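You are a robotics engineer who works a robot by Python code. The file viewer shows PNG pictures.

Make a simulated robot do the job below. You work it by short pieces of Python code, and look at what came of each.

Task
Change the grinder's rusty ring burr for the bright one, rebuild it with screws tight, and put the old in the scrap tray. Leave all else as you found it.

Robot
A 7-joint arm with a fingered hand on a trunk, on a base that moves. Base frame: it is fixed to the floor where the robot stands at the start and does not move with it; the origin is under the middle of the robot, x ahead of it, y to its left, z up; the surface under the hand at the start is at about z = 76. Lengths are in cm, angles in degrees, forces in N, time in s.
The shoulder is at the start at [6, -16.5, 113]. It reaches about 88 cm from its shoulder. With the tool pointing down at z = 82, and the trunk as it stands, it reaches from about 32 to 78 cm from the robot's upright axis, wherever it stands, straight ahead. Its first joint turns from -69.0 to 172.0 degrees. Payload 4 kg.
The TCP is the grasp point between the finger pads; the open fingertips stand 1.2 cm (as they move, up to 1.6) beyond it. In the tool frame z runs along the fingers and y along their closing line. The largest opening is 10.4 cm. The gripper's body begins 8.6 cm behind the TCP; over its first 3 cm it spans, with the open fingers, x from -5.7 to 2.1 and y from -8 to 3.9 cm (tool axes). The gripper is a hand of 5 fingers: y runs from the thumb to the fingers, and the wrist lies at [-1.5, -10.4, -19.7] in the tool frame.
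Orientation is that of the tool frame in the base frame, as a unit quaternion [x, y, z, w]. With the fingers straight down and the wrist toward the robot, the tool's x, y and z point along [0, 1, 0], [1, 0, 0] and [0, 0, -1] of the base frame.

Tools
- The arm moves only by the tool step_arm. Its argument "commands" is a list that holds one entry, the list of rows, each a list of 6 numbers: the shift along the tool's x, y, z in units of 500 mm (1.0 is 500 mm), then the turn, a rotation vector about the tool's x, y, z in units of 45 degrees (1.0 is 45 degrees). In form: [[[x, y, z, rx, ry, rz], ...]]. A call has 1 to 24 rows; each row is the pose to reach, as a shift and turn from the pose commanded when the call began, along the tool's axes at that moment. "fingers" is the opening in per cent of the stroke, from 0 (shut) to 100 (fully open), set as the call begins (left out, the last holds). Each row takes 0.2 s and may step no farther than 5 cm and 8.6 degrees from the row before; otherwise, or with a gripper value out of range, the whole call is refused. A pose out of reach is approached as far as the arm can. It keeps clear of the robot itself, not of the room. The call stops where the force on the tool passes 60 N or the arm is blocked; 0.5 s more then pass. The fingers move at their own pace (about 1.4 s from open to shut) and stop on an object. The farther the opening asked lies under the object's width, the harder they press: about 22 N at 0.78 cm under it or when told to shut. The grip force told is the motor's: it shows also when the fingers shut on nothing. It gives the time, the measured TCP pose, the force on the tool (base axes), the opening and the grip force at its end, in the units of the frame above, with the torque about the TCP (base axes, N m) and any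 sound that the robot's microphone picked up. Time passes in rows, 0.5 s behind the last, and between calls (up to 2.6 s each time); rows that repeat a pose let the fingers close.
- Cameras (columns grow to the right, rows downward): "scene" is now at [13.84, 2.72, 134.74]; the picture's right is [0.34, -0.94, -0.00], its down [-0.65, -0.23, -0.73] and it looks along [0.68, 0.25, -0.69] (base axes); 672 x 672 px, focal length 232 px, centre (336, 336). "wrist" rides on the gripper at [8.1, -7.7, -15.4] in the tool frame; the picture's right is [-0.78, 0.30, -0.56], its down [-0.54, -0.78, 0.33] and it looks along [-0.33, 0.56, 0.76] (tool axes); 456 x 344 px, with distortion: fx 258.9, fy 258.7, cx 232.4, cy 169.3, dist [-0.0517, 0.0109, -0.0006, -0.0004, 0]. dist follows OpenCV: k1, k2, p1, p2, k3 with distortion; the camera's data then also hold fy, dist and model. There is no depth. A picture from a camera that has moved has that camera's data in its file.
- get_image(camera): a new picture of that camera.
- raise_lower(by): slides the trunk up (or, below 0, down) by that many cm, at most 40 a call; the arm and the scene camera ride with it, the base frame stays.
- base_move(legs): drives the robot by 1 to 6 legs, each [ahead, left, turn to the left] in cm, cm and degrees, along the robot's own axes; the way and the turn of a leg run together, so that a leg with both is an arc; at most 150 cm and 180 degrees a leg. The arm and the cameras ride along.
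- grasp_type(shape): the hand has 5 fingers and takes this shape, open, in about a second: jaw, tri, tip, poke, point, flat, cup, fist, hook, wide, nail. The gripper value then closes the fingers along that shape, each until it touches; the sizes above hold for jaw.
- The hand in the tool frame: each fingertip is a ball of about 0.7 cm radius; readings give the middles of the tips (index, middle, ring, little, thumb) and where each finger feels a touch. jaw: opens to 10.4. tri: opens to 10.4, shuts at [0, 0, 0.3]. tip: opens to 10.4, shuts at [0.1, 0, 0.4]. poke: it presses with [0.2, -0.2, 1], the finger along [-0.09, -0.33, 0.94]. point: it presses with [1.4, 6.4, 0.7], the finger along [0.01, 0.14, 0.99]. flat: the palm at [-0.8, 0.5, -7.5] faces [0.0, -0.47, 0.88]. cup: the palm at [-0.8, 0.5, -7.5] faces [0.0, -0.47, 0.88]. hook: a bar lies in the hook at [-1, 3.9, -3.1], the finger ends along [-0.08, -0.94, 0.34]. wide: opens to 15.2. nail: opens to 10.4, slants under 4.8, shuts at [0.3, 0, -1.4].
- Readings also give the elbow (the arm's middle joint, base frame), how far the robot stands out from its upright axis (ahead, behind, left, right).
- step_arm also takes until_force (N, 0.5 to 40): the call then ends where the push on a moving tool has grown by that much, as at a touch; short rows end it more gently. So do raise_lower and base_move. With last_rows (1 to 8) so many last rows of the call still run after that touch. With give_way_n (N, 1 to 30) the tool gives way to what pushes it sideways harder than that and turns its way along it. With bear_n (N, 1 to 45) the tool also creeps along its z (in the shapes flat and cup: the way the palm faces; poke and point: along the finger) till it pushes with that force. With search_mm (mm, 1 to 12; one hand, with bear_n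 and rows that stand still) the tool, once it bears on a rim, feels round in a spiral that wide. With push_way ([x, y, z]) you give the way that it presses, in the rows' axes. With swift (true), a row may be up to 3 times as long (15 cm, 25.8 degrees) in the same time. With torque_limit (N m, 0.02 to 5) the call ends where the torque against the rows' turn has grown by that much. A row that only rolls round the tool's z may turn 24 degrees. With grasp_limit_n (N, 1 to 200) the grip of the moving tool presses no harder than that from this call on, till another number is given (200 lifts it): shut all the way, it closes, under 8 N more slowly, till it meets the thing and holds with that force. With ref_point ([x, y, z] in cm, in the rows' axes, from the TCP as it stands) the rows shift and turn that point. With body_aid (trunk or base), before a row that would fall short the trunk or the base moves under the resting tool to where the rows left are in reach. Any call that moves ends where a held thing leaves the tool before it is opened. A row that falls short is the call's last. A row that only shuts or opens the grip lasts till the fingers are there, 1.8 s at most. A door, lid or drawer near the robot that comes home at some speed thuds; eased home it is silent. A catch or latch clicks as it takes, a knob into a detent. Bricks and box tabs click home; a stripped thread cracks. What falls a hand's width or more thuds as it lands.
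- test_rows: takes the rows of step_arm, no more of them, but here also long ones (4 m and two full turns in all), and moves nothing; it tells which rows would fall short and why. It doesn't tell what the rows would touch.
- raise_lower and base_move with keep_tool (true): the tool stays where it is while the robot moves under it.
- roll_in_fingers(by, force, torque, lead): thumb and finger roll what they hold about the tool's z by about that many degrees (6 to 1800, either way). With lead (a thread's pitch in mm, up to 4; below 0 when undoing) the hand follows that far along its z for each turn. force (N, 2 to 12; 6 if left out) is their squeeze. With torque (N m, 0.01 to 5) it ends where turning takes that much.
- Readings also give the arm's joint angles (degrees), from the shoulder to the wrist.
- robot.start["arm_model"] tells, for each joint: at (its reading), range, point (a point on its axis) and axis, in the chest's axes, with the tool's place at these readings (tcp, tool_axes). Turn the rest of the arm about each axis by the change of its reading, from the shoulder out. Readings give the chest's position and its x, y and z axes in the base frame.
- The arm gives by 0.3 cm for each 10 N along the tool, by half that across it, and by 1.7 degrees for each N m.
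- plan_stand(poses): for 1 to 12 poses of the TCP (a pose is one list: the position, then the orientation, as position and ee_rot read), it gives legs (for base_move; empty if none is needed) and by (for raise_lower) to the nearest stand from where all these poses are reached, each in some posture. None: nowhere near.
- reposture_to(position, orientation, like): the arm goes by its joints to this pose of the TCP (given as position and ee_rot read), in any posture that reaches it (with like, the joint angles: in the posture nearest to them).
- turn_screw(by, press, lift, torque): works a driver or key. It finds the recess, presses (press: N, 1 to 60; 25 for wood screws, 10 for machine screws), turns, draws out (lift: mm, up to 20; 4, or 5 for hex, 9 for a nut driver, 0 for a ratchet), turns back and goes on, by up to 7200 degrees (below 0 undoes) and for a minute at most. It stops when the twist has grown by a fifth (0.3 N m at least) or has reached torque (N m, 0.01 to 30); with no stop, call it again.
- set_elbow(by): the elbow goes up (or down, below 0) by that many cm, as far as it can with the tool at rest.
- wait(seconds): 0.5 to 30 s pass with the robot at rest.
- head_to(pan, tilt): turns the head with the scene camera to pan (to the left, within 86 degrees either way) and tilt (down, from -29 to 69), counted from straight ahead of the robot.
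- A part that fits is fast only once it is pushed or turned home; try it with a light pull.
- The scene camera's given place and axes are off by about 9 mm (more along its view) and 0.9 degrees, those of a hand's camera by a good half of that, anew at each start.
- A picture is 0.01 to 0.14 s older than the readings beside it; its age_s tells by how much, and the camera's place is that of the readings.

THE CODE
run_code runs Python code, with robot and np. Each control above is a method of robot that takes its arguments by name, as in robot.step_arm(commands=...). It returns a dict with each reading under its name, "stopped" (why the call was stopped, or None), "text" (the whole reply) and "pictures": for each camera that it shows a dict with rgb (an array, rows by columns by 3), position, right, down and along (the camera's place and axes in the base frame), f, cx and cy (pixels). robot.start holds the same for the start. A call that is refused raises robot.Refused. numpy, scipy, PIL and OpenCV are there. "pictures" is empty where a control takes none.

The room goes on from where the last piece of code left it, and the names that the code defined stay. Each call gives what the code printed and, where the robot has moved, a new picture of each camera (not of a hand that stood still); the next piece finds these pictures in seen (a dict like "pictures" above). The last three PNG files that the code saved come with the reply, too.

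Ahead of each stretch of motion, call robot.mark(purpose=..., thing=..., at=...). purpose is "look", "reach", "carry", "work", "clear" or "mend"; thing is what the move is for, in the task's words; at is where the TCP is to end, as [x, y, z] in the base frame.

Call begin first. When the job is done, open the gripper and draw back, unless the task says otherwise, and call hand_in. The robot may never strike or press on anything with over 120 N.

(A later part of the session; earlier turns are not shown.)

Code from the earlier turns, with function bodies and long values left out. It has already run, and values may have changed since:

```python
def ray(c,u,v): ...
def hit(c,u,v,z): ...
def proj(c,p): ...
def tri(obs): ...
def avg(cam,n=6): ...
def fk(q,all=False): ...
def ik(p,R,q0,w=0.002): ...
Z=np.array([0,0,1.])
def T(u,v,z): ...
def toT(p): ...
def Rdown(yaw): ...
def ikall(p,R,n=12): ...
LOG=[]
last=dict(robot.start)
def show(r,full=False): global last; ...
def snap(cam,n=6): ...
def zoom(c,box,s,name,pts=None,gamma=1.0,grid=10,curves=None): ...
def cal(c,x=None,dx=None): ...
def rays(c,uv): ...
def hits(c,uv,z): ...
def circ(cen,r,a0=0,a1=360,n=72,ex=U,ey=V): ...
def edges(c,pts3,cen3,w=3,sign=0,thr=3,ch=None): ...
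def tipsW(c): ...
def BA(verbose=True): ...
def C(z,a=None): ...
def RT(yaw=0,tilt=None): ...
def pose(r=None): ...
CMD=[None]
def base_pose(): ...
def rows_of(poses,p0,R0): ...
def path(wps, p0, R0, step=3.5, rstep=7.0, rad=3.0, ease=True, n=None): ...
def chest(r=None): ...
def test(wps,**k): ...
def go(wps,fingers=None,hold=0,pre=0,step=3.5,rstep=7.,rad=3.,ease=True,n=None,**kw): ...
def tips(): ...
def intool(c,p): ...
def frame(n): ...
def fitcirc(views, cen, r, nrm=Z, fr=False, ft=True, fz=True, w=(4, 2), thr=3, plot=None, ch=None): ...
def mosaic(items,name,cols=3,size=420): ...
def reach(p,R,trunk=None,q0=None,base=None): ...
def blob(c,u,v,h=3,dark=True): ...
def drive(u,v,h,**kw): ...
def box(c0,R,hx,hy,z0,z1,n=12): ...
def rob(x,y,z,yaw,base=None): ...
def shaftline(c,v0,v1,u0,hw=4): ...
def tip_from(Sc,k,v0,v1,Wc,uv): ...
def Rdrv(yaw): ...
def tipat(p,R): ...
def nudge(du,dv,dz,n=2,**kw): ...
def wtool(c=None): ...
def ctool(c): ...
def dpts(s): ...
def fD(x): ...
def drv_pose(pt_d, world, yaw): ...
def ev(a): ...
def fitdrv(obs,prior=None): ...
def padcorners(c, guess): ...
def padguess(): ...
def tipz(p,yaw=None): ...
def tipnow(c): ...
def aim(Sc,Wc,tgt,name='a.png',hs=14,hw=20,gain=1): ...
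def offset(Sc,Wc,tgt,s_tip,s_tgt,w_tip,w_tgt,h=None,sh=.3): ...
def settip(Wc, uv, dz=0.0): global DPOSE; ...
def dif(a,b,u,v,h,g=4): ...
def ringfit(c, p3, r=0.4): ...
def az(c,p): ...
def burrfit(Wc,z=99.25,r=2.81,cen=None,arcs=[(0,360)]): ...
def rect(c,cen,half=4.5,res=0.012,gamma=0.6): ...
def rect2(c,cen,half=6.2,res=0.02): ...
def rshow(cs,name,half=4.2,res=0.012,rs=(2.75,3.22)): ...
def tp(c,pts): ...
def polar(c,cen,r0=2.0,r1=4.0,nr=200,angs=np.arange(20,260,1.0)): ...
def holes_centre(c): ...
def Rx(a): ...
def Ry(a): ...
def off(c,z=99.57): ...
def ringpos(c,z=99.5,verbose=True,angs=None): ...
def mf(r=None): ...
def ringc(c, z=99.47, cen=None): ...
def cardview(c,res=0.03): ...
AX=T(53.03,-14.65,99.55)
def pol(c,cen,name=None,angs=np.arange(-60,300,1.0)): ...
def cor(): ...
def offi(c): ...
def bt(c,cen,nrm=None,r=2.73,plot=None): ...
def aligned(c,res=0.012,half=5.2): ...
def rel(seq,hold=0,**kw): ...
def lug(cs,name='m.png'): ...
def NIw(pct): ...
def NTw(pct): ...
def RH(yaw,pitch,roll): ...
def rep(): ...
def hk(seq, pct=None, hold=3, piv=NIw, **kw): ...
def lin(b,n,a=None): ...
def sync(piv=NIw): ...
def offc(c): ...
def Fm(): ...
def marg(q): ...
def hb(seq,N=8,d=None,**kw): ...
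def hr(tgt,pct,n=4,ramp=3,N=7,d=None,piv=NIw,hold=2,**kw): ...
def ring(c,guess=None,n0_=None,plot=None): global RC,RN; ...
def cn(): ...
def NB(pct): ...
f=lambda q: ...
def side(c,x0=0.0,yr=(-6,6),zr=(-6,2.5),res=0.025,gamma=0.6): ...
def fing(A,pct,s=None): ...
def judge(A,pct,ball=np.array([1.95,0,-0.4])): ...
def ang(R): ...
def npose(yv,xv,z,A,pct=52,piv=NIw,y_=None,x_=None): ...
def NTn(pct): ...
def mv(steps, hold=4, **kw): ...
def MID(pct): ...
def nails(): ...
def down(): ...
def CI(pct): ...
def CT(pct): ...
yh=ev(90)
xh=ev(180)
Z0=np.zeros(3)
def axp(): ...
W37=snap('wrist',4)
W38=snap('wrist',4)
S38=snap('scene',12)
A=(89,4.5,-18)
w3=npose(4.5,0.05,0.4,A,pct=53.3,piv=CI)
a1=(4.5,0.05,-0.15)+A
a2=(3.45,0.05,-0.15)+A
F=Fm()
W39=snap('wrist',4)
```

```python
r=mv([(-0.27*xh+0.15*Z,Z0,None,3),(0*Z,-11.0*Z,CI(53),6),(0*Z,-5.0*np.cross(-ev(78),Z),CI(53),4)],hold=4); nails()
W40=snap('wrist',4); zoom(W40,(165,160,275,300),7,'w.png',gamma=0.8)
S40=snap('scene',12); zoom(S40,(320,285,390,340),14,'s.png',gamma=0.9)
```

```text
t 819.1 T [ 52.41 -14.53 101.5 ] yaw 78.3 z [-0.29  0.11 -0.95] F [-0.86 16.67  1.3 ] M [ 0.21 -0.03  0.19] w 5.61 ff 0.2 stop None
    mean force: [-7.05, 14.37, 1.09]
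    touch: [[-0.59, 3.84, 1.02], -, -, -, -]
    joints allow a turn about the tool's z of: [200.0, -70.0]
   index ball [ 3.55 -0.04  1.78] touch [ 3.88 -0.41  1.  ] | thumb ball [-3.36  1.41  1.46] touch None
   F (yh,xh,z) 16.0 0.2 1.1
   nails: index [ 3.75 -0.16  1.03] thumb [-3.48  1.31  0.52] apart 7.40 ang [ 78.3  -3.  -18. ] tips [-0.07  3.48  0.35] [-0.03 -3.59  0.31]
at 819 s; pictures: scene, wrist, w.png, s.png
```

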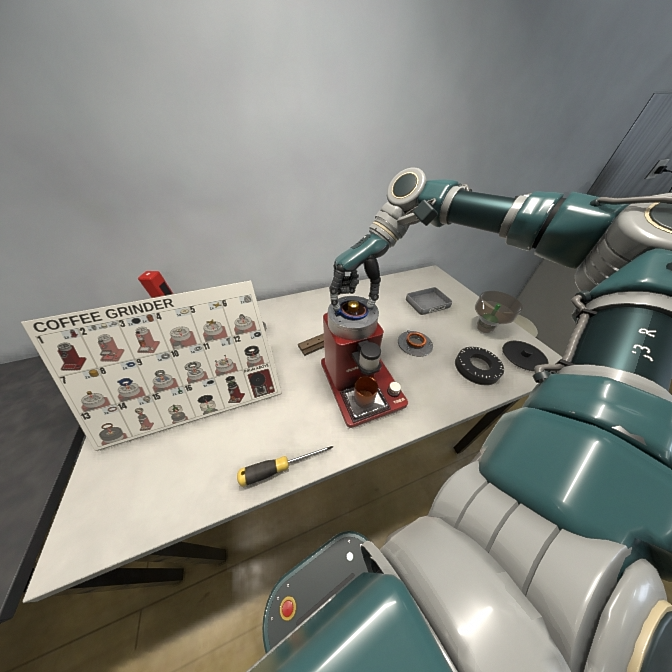

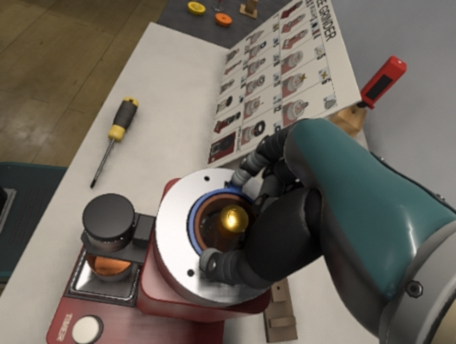

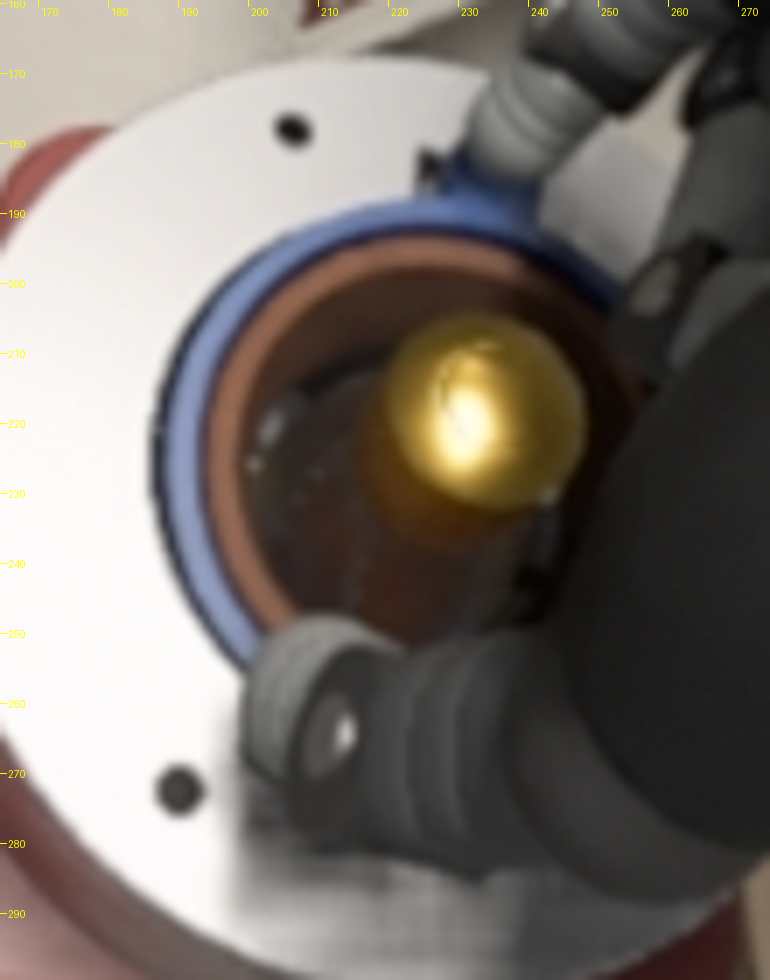

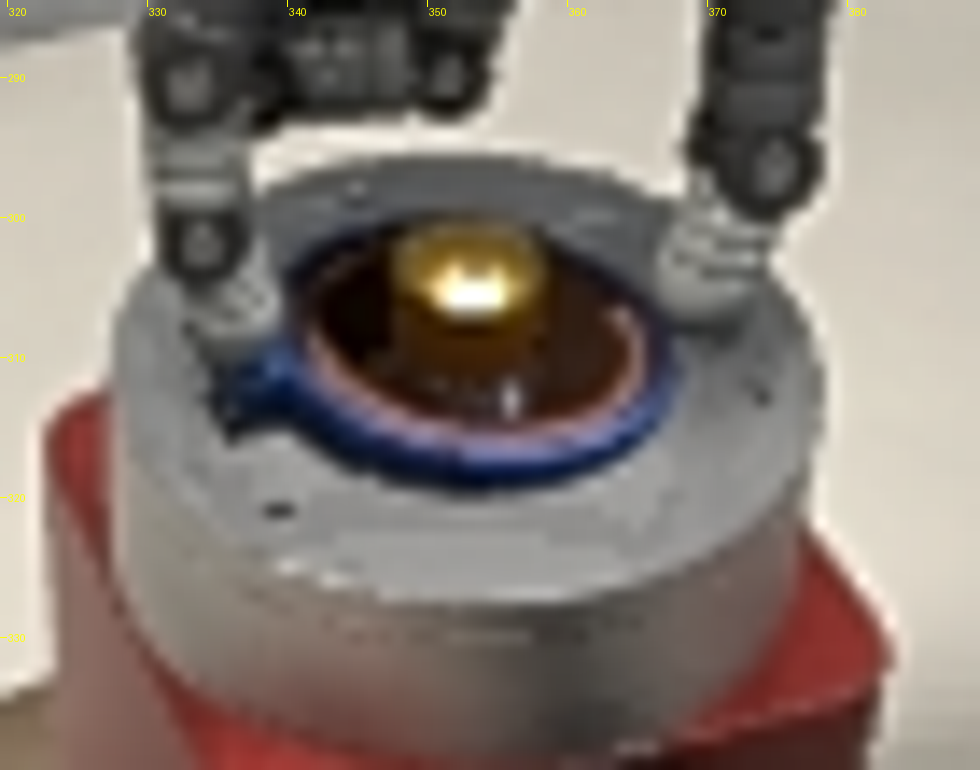

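```python
r=mv([(-0.08*Z+0.08*yh,-2.7*axp(),CI(53),4)],hold=4); nails()
if not last['touch'][4]:
    r=mv([(-0.02*Z,-0.55*axp(),CI(53),1)],hold=4); nails()
```

```text
t 820.8 T [ 52.44 -14.44 101.24] yaw 78.7 z [-0.28  0.15 -0.95] F [-0.47 15.15  1.  ] M [ 0.19 -0.01  0.13] w 5.55 ff 0.1 stop None
    mean force: [-7.07, 13.84, 1.27]
    touch: [[-0.63, 3.72, 1.11], -, -, -, -]
    joints allow a turn about the tool's z of: [210.0, -70.0]
   index ball [ 3.65 -0.06  1.68] touch [ 3.92 -0.41  0.82] | thumb ball [-3.25  1.35  1.03] touch None
   F (yh,xh,z) 15.5 0.5 1.3
   nails: index [ 3.89 -0.17  0.95] thumb [-3.31  1.24  0.09] apart 7.39 ang [ 78.7  -5.7 -17.9] tips [-0.07  3.48  0.35] [-0.03 -3.59  0.31]
t 822.0 T [ 52.46 -14.48 101.26] yaw 78.4 z [-0.28  0.16 -0.95] F [-0.4  16.01  4.8 ] M [0.04 0.03 0.14] w 5.56 ff 0.1 stop None
    mean force: [-7.21, 14.58, 3.18]
    touch: [[-0.49, 3.68, 1.11], -, -, -, [-0.53, -3.82, 1.13]]
    joints allow a turn about the tool's z of: [210.0, -70.0]
   index ball [3.6  0.06 1.68] touch [ 3.86 -0.32  0.9 ] | thumb ball [-3.28  1.34  1.02] touch [-3.45  1.15  0.07]
   F (yh,xh,z) 16.3 0.3 3.2
   nails: index [ 3.84 -0.06  0.95] thumb [-3.34  1.23  0.08] apart 7.35 ang [ 78.4  -6.2 -18. ] tips [0.06 3.44 0.44] [-0.03 -3.59  0.31]
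at 822 s; pictures: scene, wrist
```

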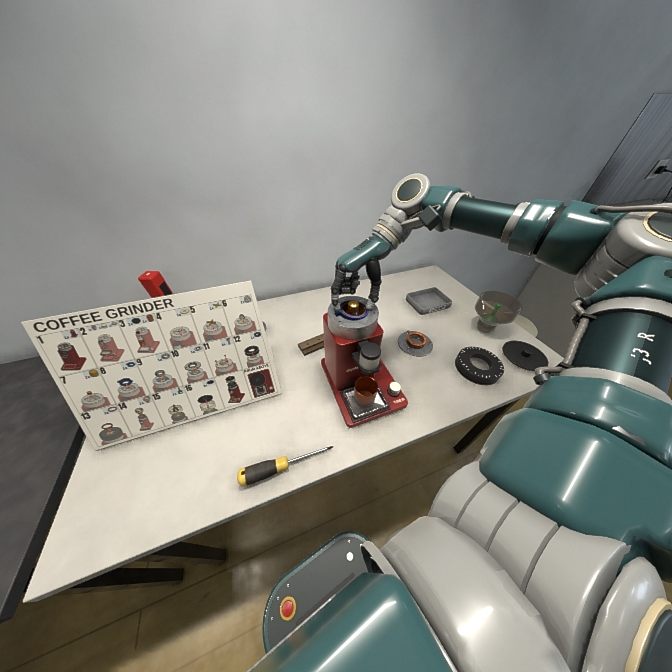

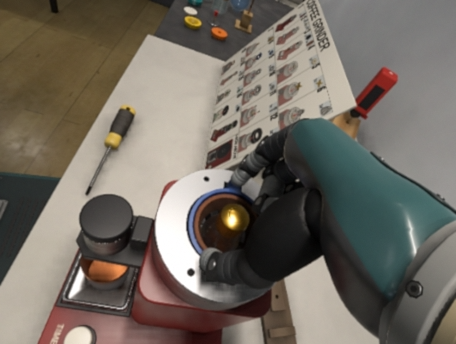

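```python
r=mv([(0*Z,0.4*axp(),CI(53),1)],hold=3)
if Fm()[2]<2.6 and Fm()[0]>8:
    robot.mark(purpose='reach',thing='burr carrier',at=list(map(float,pose()[0]+0.25*yh)))
    r=mv([(0.3*yh,-0.3*axp(),CI(52),4)],hold=5,fingers=42.0,grasp_limit_n=20); nails()
W41=dict(robot.get_image(camera='wrist')['pictures']['wrist']); W41['cam']='wrist'; zoom(W41,(165,160,275,300),7,'w.png',gamma=0.8)
```

```text
t 823.3 T [ 52.5  -14.43 101.25] yaw 78.4 z [-0.28  0.16 -0.95] F [-0.91 14.7   2.5 ] M [0.1  0.04 0.08] w 5.5 ff 0.1 stop None
    mean force: [-7.19, 12.94, 2.73]
    touch: [[-0.27, 3.6, 1.06], -, -, -, [-0.5, -3.97, 1.06]]
    joints allow a turn about the tool's z of: [210.0, -70.0]
   index ball [3.61 0.18 1.81] touch [ 3.85 -0.14  0.99] | thumb ball [-3.23  1.31  1.02] touch [-3.56  1.15  0.13]
   F (yh,xh,z) 14.8 1.0 2.7
at 823 s; pictures: scene, wrist, w.png
```

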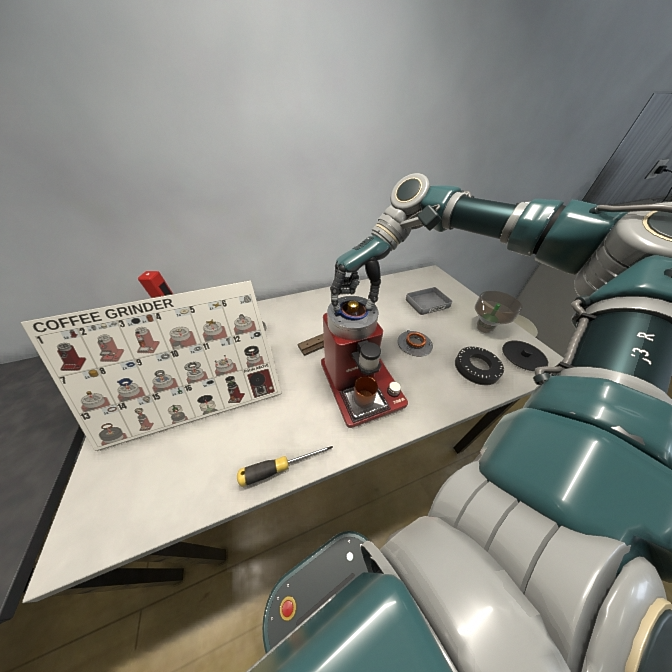

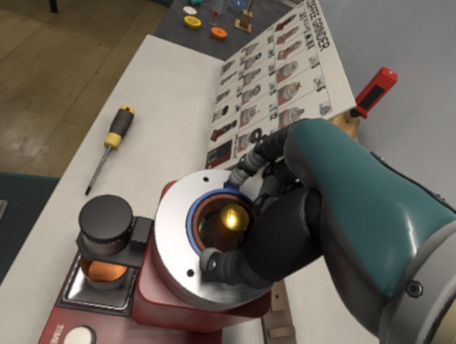

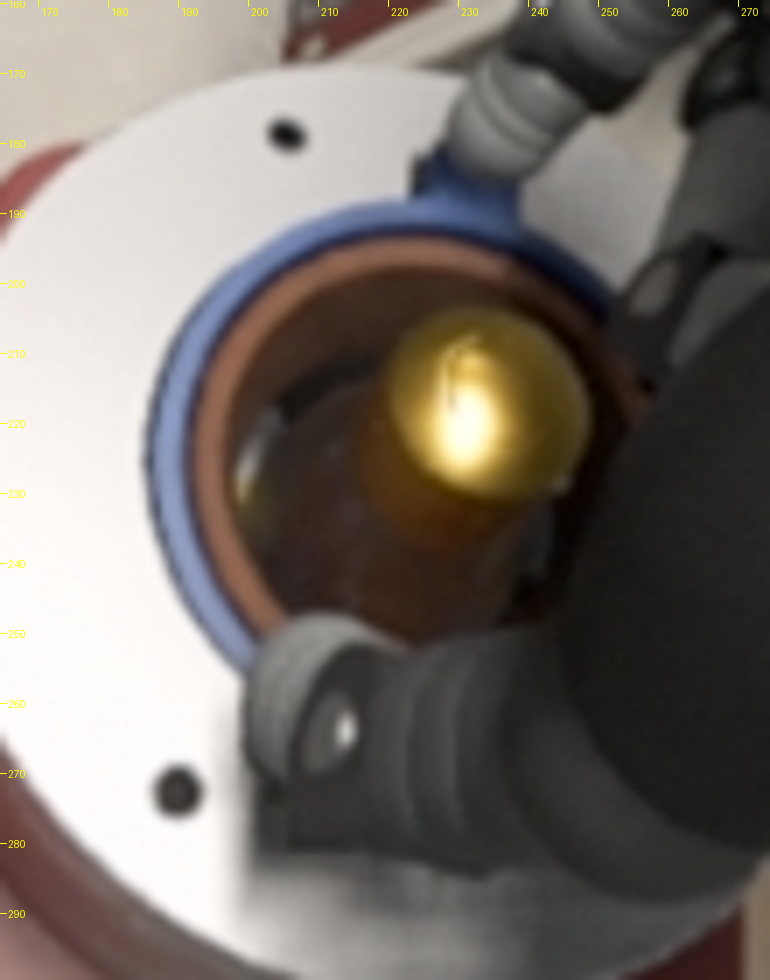

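```python
r=mv([(0*Z,0.4*axp(),CI(53),1)],hold=3)
if Fm()[2]<2.6 and Fm()[0]>8:
    robot.mark(purpose='reach',thing='burr carrier',at=list(map(float,pose()[0]+0.25*yh)))
    r=mv([(0.3*yh,-0.5*axp(),CI(52),4)],hold=5,fingers=42.0,grasp_limit_n=20); nails()
W41=dict(robot.get_image(camera='wrist')['pictures']['wrist']); W41['cam']='wrist'; zoom(W41,(165,160,275,300),7,'w.png',gamma=0.8)
```

```text
t 824.2 T [ 52.53 -14.6  101.28] yaw 78.3 z [-0.28  0.15 -0.95] F [-0.83 13.22  1.1 ] M [ 0.2  -0.02  0.13] w 5.51 ff 0.0 stop None
    mean force: [-6.62, 11.94, 1.76]
    touch: [[-0.55, 3.67, 1.13], -, -, -, -]
    joints allow a turn about the tool's z of: [210.0, -70.0]
   index ball [ 3.5  -0.04  1.53] touch [ 3.71 -0.44  0.84] | thumb ball [-3.32  1.26  1.05] touch None
   F (yh,xh,z) 13.6 0.9 1.8
t 826.4 T [ 52.63 -14.58 101.17] yaw 78.3 z [-0.28  0.15 -0.95] F [-0.69  0.66  3.5 ] M [0.03 0.01 0.02] w 5.0 ff 16.7 stop None
    mean force: [-1.45, 0.37, 3.6]
    touch: [[-0.44, 3.84, 1.11], -, -, -, [-0.55, -3.54, 1.04]]
    joints allow a turn about the tool's z of: [210.0, -70.0]
   index ball [ 3.51 -0.15  1.6 ] touch [ 3.91 -0.48  0.8 ] | thumb ball [-3.04  1.27  1.04] touch [-3.31  0.89  0.13]
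   F (yh,xh,z) 1.0 1.2 3.6
   nails: index [ 3.74 -0.27  0.87] thumb [-3.11  1.17  0.1 ] apart 7.04 ang [ 78.3  -5.5 -17.8] tips [0.04 3.46 0.38] [ 0.13 -3.26  0.32]
at 826 s; pictures: scene, wrist, w.png
```

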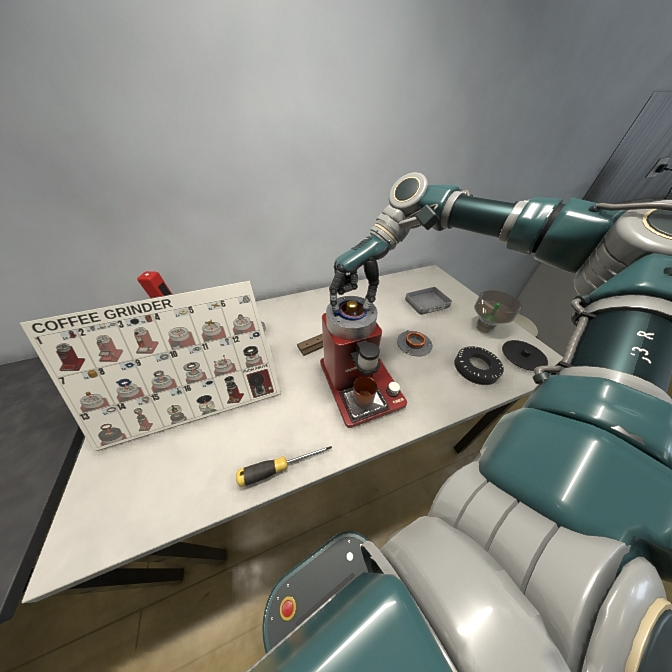

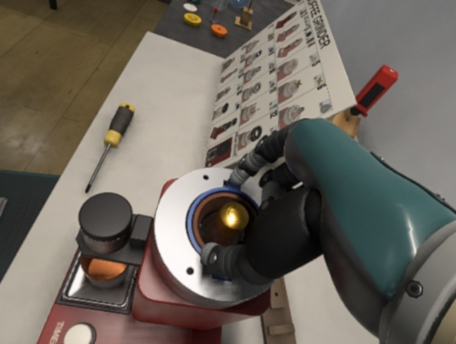

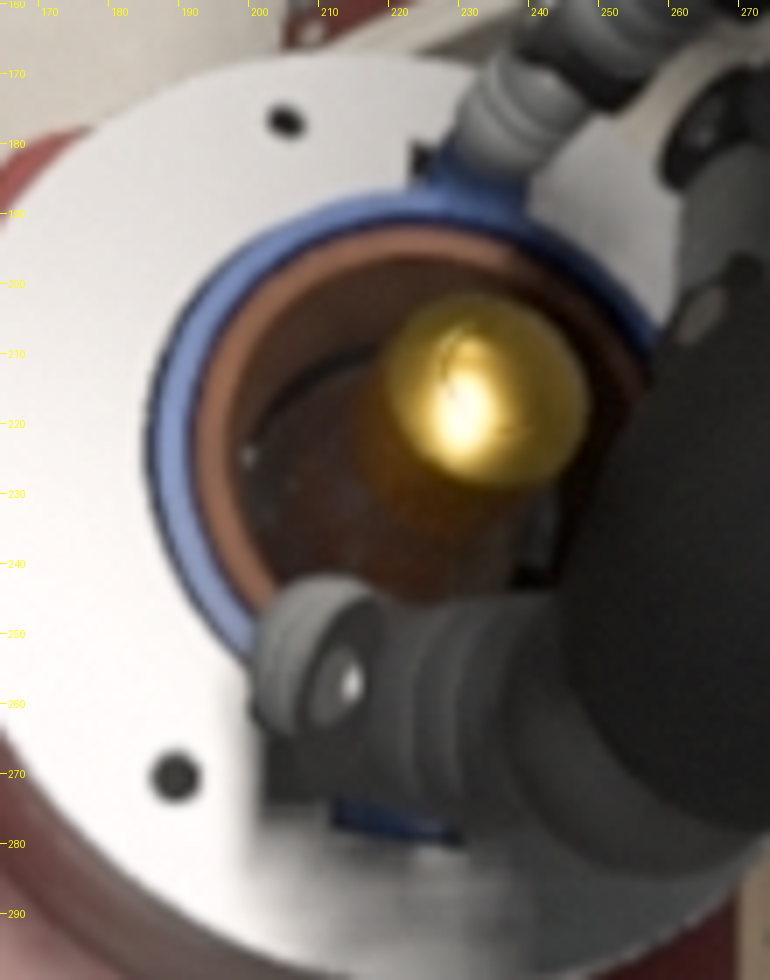

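```python
robot.mark(purpose='work',thing='burr carrier',at=list(map(float,pose()[0]+0.45*Z)))
ti=np.array([-0.4,3.75,1.1])
r=mv([(0.06*yh+0.03*xh+0.05*Z,4.3*axp(),ti,7)],hold=4); nails()
W42=snap('wrist',3); zoom(W42,(165,160,275,300),7,'w.png',gamma=0.8)
S42=snap('scene',8); zoom(S42,(320,285,390,340),14,'s.png',gamma=0.9)
```

```text
t 828.7 T [ 52.74 -14.43 101.37] yaw 77.9 z [-0.29  0.09 -0.95] F [-0.75  1.68  2.  ] M [ 0.17 -0.    0.03] w 4.99 ff 16.8 stop None
    mean force: [-1.43, 2.15, 1.62]
    touch: [[-0.51, 3.84, 1.11], -, -, -, [-0.65, -3.38, 1.05]]
    joints allow a turn about the tool's z of: [200.0, -70.0]
   index ball [ 3.66 -0.29  1.55] touch [ 3.97 -0.67  0.72] | thumb ball [-2.83  1.06  1.47] touch [-3.12  0.69  0.53]
   F (yh,xh,z) 2.6 0.4 1.6
   nails: index [ 3.84 -0.41  0.79] thumb [-2.97  0.96  0.53] apart 6.95 ang [ 77.9  -1.6 -17.7] tips [0.03 3.48 0.4 ] [ 0.03 -3.15  0.29]
at 829 s; pictures: scene, wrist, w.png, s.png
```

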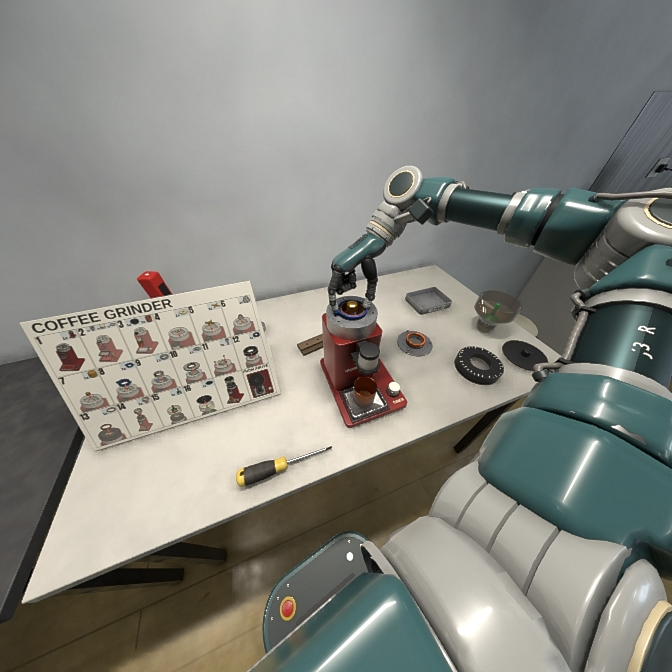

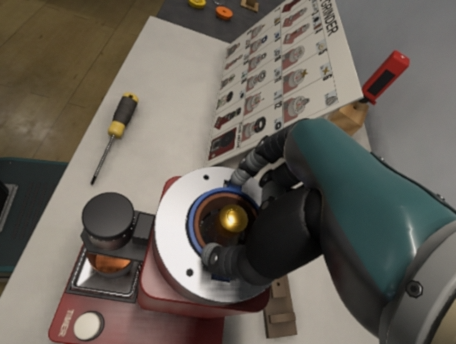

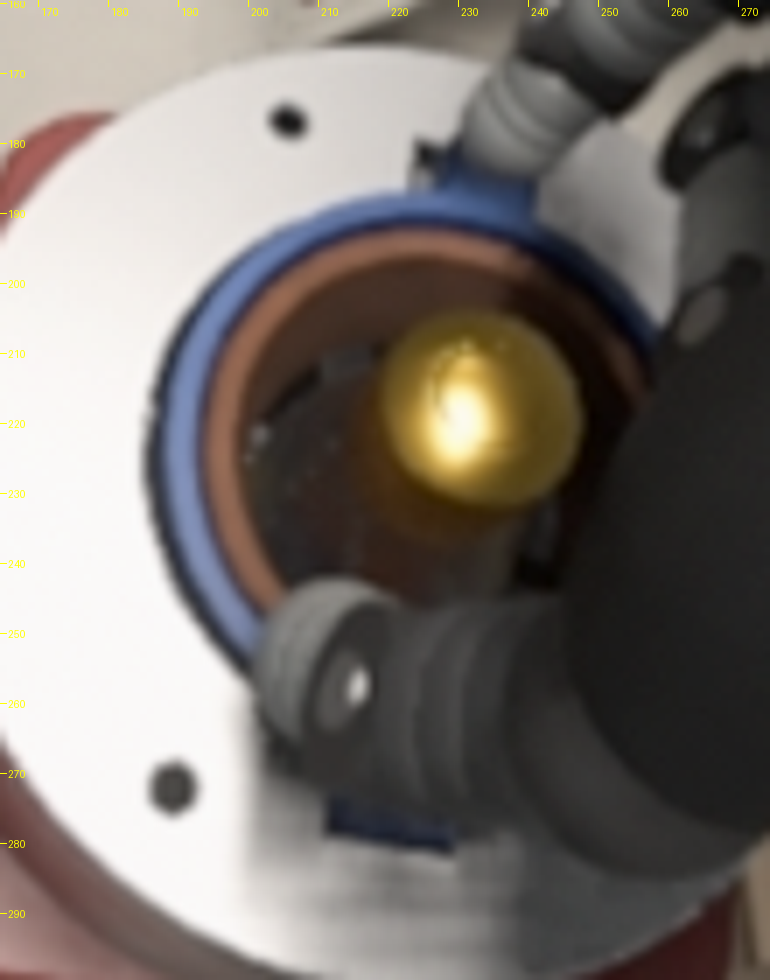

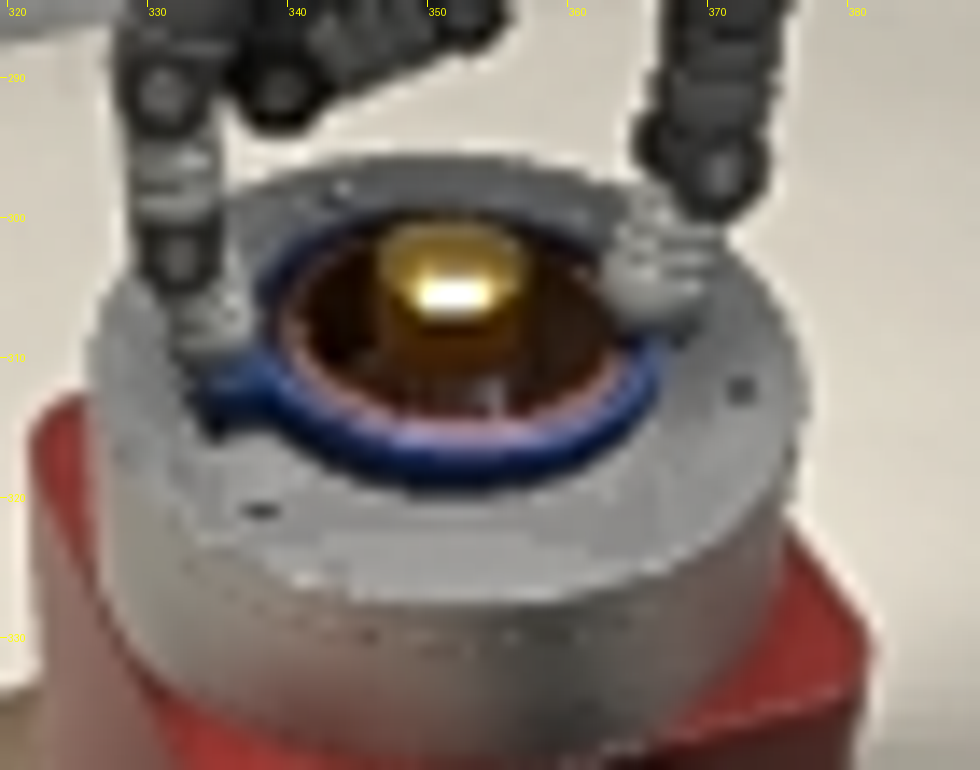

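```python
r=mv([(0.08*yh+0.05*xh+0.42*Z,2.6*axp(),ti,8)],hold=4); nails()
W43=snap('wrist',3); zoom(W43,(165,160,275,300),7,'w.png',gamma=0.8)
S43=snap('scene',8); zoom(S43,(320,285,390,340),14,'s.png',gamma=0.9)
```

```text
t 831.2 T [ 52.63 -14.49 101.91] yaw 77.9 z [-0.3   0.04 -0.95] F [ 0.45  2.11 -1.7 ] M [ 0.06  0.01 -0.01] w 4.99 ff 17.4 stop None
    mean force: [-0.11, 2.14, -1.87]
    touch: [[-0.6, 3.8, 1.12], -, -, -, [-0.62, -3.41, 1.14]]
    joints allow a turn about the tool's z of: [190.0, -70.0]
   index ball [ 3.62 -0.29  1.88] touch [ 3.79 -0.62  1.02] | thumb ball [-2.9   1.17  2.17] touch [-3.26  0.88  1.16]
   F (yh,xh,z) 2.0 -0.8 -1.9
   nails: index [ 3.76 -0.39  1.11] thumb [-3.09  1.08  1.24] apart 7.01 ang [ 77.9   1.3 -17.7] tips [-0.07  3.54  0.4 ] [ 0.03 -3.15  0.29]
at 831 s; pictures: scene, wrist, w.png, s.png
```

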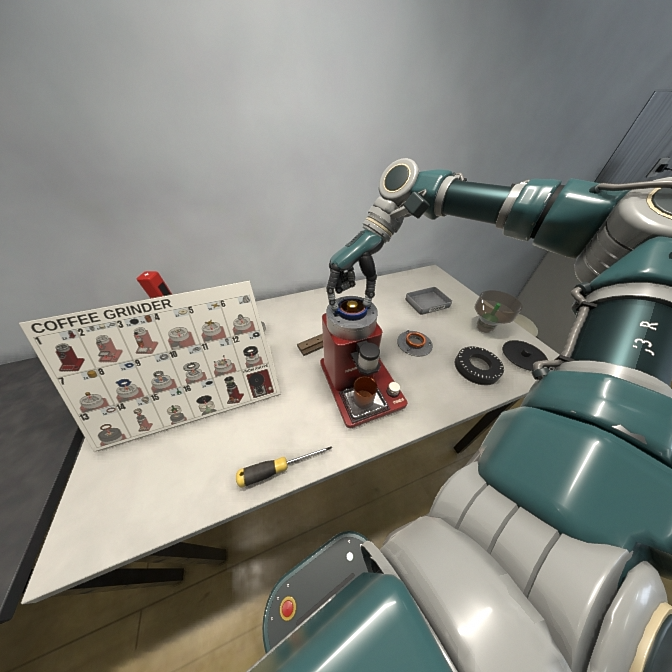

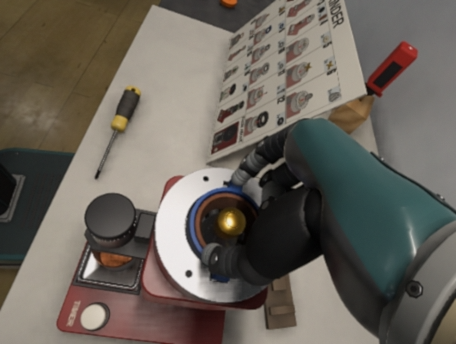

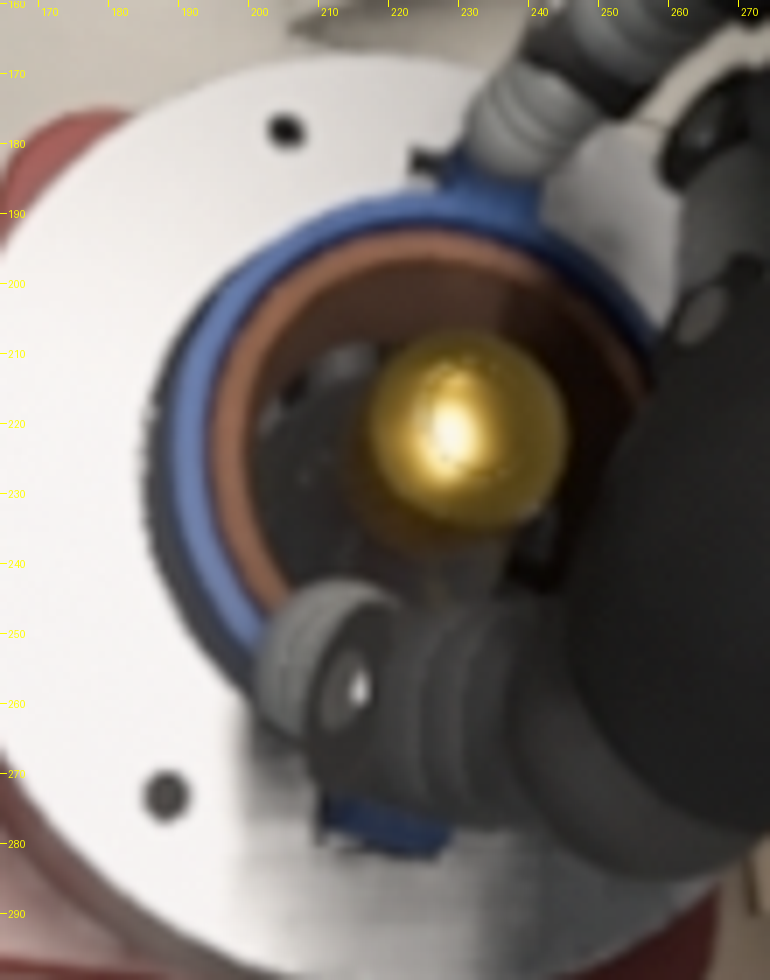

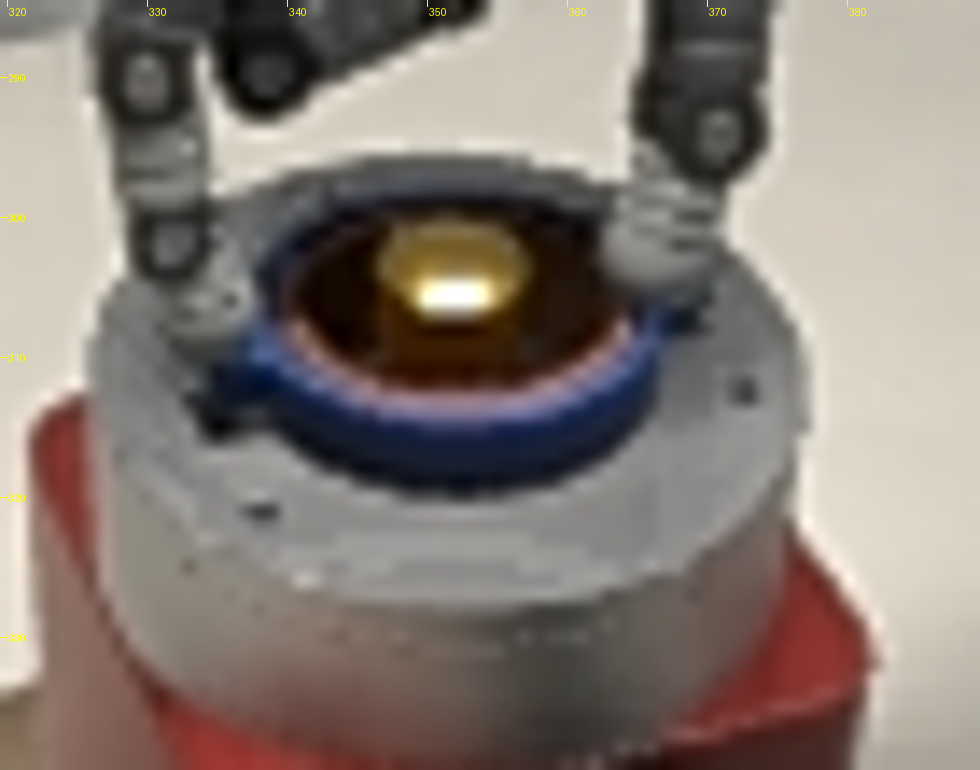

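```python
p,R=pose(); pv=R.T@(AX-0.15*yh-0.03*xh-p)
r=mv([(0.06*yh,-16*Z,pv,10)],hold=4); nails()
W44=snap('wrist',3); zoom(W44,(165,160,275,300),7,'w.png',gamma=0.8)
S44=snap('scene',8); zoom(S44,(320,285,390,340),14,'s.png',gamma=0.9)
```

```text
t 834.1 T [ 52.51 -14.31 102.01] yaw 62.0 z [-0.28  0.13 -0.95] F [ 1.77  0.93 -1.3 ] M [ 0.01 -0.04  0.03] w 4.99 ff 17.2 stop None
    mean force: [0.27, 1.76, -1.15]
    touch: [[-0.58, 3.75, 1.09], -, -, -, [-0.62, -3.41, 1.1]]
    joints allow a turn about the tool's z of: [180.0, -80.0]
   index ball [ 3.48 -1.09  1.99] touch [ 3.52 -1.42  1.17] | thumb ball [-2.39  2.11  2.25] touch [-2.81  1.91  1.29]
   F (yh,xh,z) 1.5 -1.0 -1.1
   nails: index [ 3.59 -1.23  1.23] thumb [-2.59  2.07  1.33] apart 7.01 ang [ 62.    1.1 -17.8] tips [-0.07  3.54  0.4 ] [ 0.03 -3.15  0.29]
at 834 s; pictures: scene, wrist, w.png, s.png
```

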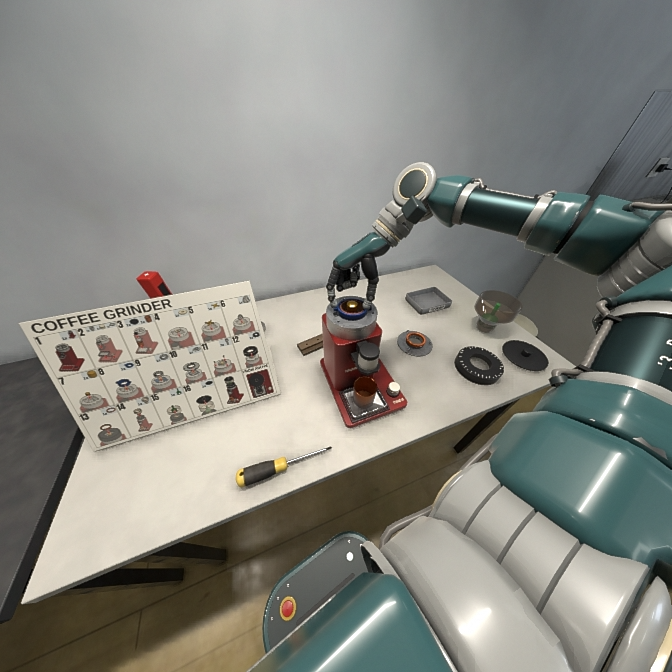

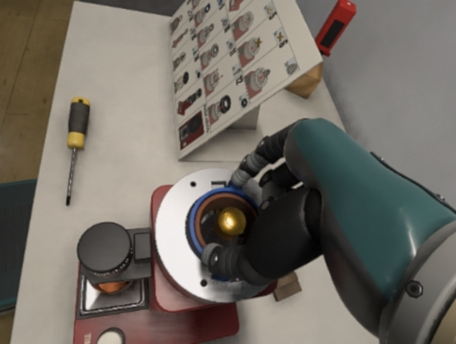

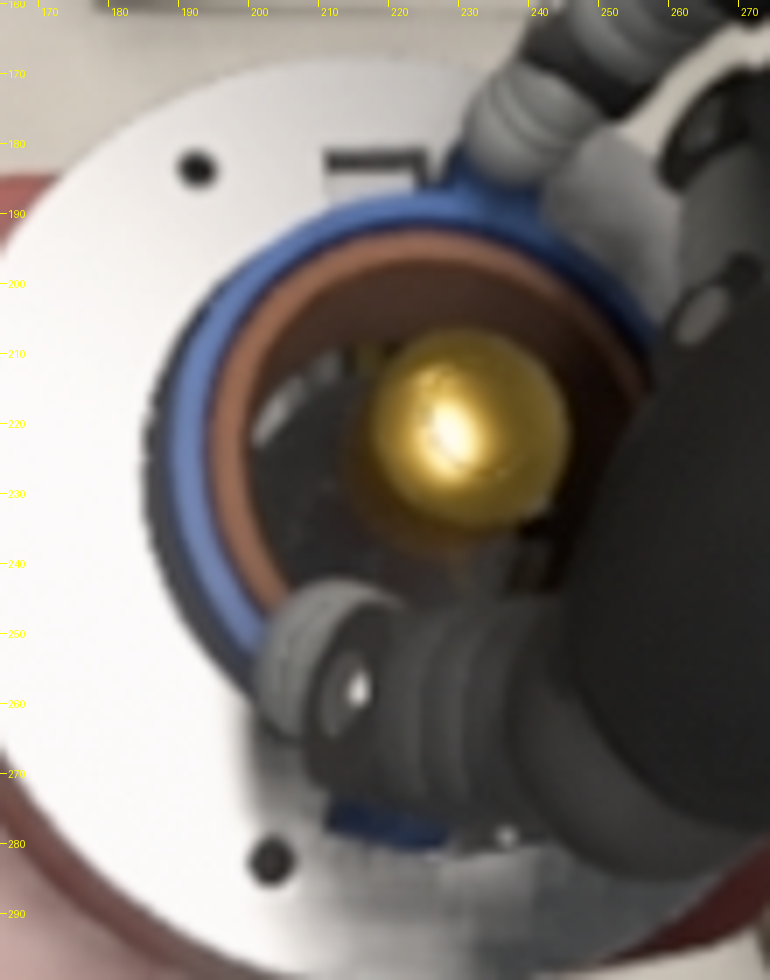

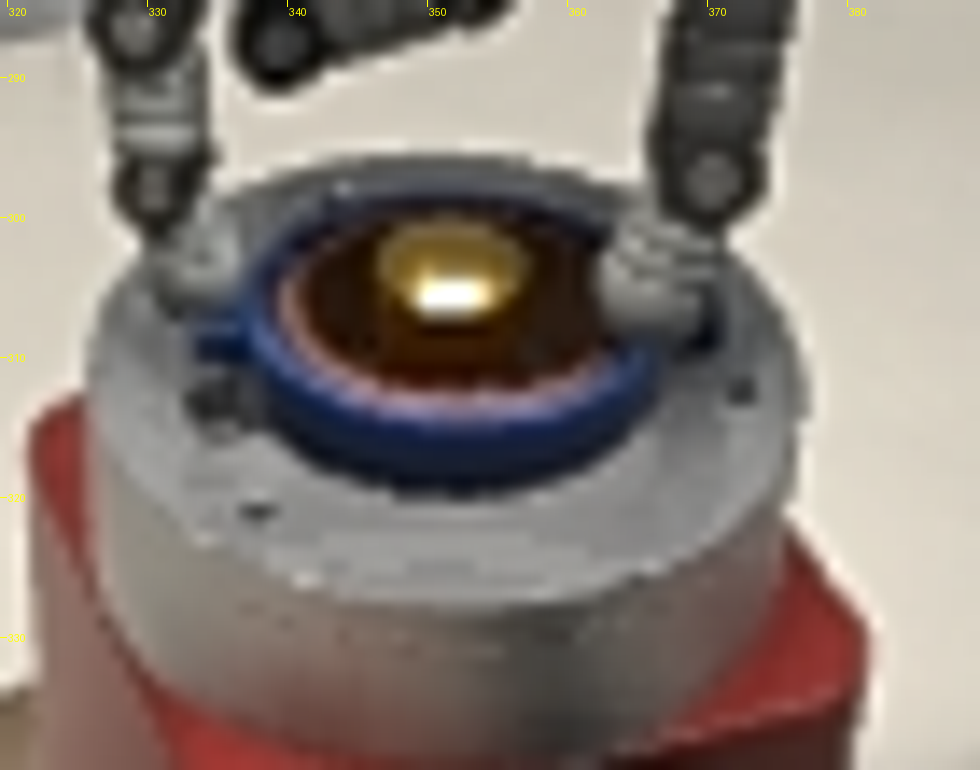

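```python
robot.mark(purpose='carry',thing='burr carrier with the rusty ring burr',at=list(map(float,pose()[0]+0.9*ev(-25)+0.6*Z)))
r=mv([(0.05*yh+1.35*Z,Z0,None,10)],hold=4); nails()
W45=snap('wrist',3); zoom(W45,(165,160,275,300),7,'w.png',gamma=0.8)
S45=snap('scene',8); zoom(S45,(320,275,390,330),14,'s.png',gamma=0.9)
```

```text
t 837.1 T [ 52.67 -14.33 103.4 ] yaw 62.0 z [-0.28  0.12 -0.95] F [-0.32  0.48 -2.  ] M [-0.03 -0.01  0.  ] w 4.94 ff 16.6 stop None
    mean force: [0.19, -0.03, -1.32]
    touch: [[-0.52, 3.6, 1.11], -, -, -, [-0.53, -3.6, 1.24]]
    joints allow a turn about the tool's z of: [180.0, -80.0]
   index ball [ 3.37 -1.13  3.38] touch [ 3.4  -1.45  2.56] | thumb ball [-2.57  2.08  3.64] touch [-2.94  1.96  2.59]
   F (yh,xh,z) -0.1 -0.2 -1.3
   nails: index [ 3.49 -1.27  2.62] thumb [-2.77  2.04  2.71] apart 7.08 ang [ 62.    1.2 -17.8] tips [-0.01  3.41  0.41] [ 0.06 -3.35  0.32]
at 837 s; pictures: scene, wrist, w.png, s.png
```

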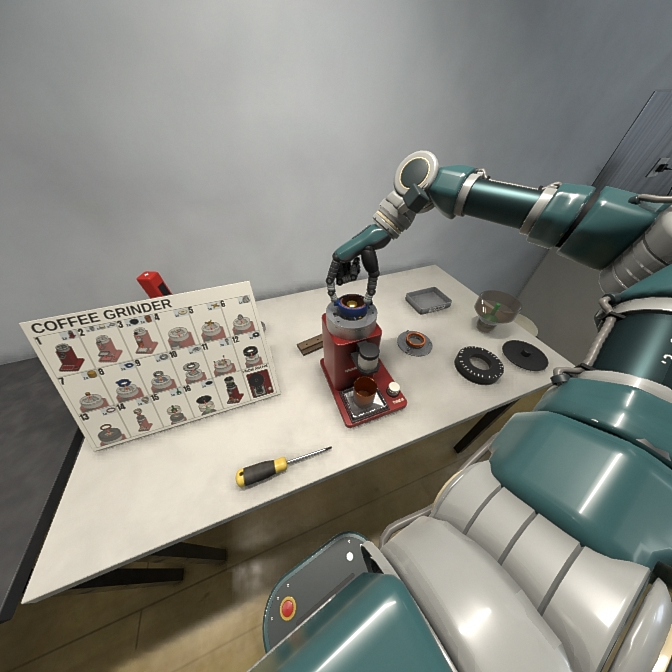

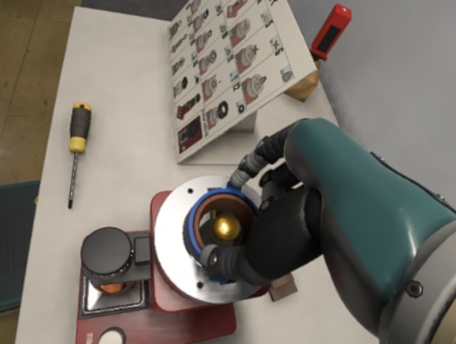

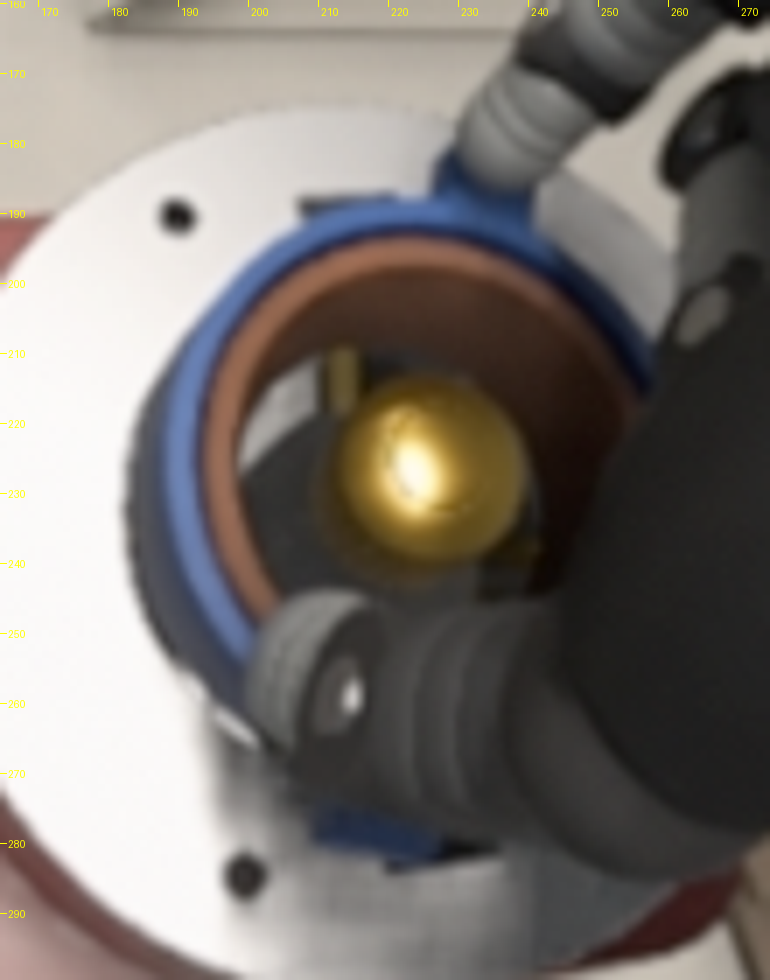

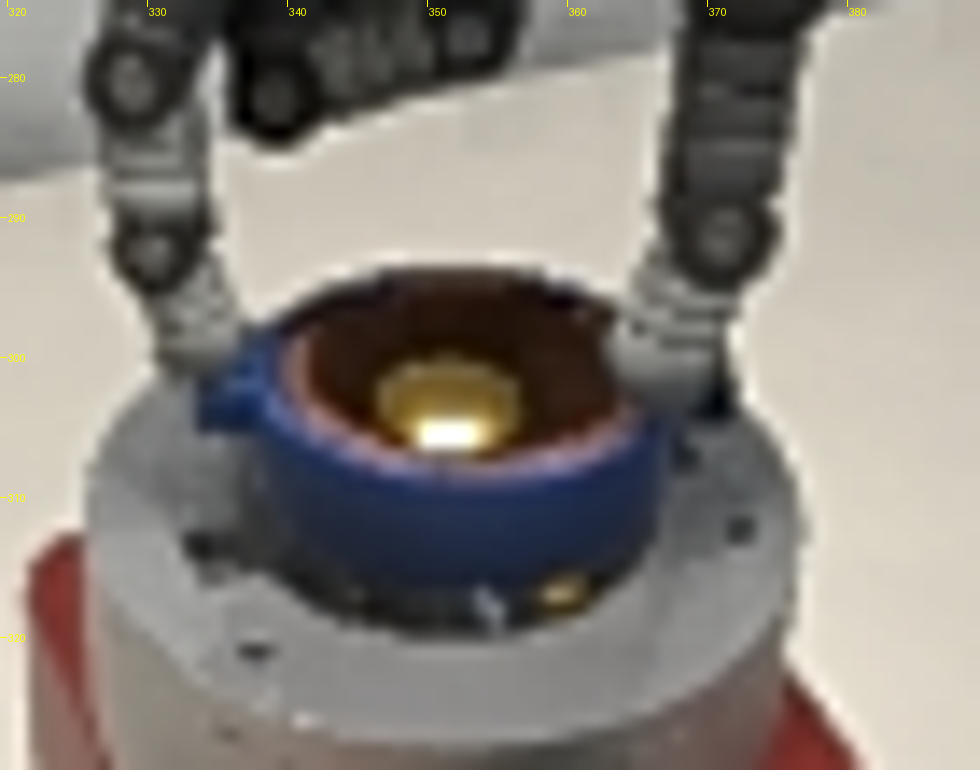

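```python
cen,nrm,_=bt(W45,AX-0.15*yh-0.1*xh+[0,0,2.7],nrm=Z+0.08*ev(-25),r=2.79)
ex,ey=frame(nrm)
cs=cal(S45); cw=cal(W45)
cv=[proj(cs,circ(cen-nrm*h,3.2,0,360,90,ex,ey)) for h in (0.1,2.3)]+[proj(cs,circ(T(53.05,-14.8,99.47),r_,0,360,90)) for r_ in (3.3,5.6)]
zoom(S45,(320,275,390,330),14,'s.png',gamma=0.7,curves=cv)
zoom(W45,(165,160,275,300),7,'w.png',gamma=0.7,curves=[proj(cw,circ(cen-nrm*h,r_,0,360,120,ex,ey)) for h,r_ in ((0,3.25),(2.2,3.25),(1.5,2.05))])
for i in (5,7,92,93,95,101): print(i,LOG[i]['rd']['gripper_width'],LOG[i]['tips'],LOG[i]['rd'].get('touch'))
for i in (32,33,90): print(i,LOG[i]['rd']['gripper_width'],LOG[i]['tips'],LOG[i]['rd'].get('touch'))
```

```text
circle [ 52.75 -15.2  102.31] tilt [ 8.3 -1.8] r 2.79 n [51] med res 0.08
5 4.95 [[0.95, 2.97, 0.44], [-0.86, 3.13, 0.4], [-2.51, -0.73, -5.46], [-3.72, -0.81, -6.07], [-0.01, -3.24, 0.31]] None
7 1.11 [[0.96, 0.93, 0.37], [-0.86, 1.19, 0.39], [-2.42, -0.56, -6.5], [-3.65, -0.58, -7.01], [-0.06, -1.81, 0.3]] [[0.75, 0.7, 0.35], [-0.75, 0.73, 0.36], None, None, [-0.11, -1.27, 0.3]]
92 7.9 [[0.9, 4.6, 0.4], [-0.88, 4.6, 0.44], [-2.57, -0.73, -5.53], [-3.56, -0.8, -6.2], [0.01, -4.67, 0.27]] None
93 4.76 [[0.9, 3.08, 0.41], [-0.81, 3.02, 0.31], [-2.38, -0.68, -5.95], [-3.56, -0.79, -6.65], [-0.06, -3.51, 0.35]] [[0.78, 2.7, 0.39], [-0.78, 2.53, 0.33], None, None, [0.09, -3.16, 0.37]]
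95 3.97 [[0.89, 2.85, 0.46], [-0.96, 2.64, 0.44], [-2.52, -0.52, -6.53], [-3.62, -0.43, -6.95], [-0.12, -3.12, 0.35]] [[0.73, 2.61, 0.46], [-0.62, 2.56, 0.96], None, None, [-0.11, -3.01, 0.29]]
101 6.53 [[0.91, 4.05, 0.46], [-0.85, 4.04, 0.31], [-2.51, -0.62, -5.56], [-3.56, -0.74, -6.17], [-0.02, -4.22, 0.26]] None
32 7.83 [[0.62, 4.67, 0.46], [-1.15, 4.63, 0.41], [-2.81, 4.75, -0.02], [-4.32, 4.81, -1.4], [-0.01, -4.63, 0.24]] None
33 3.28 [[0.67, 2.44, 0.36], [-1.22, 2.55, 0.45], [-2.66, 1.92, 0.01], [-4.29, 1.97, -1.21], [0.06, -2.65, 0.28]] [[0.53, 2.09, 0.45], [-1.08, 1.95, 0.4], [-2.28, 1.74, 0.01], None, [0.09, -2.08, 0.36]]
90 7.32 [[0.57, 4.34, 0.41], [-1.12, 4.47, 0.36], [-2.82, 4.39, 0.01], [-4.23, 4.36, -1.31], [-0.01, -4.56, 0.31]] None
at 837 s; pictures: s.png, w.png
```

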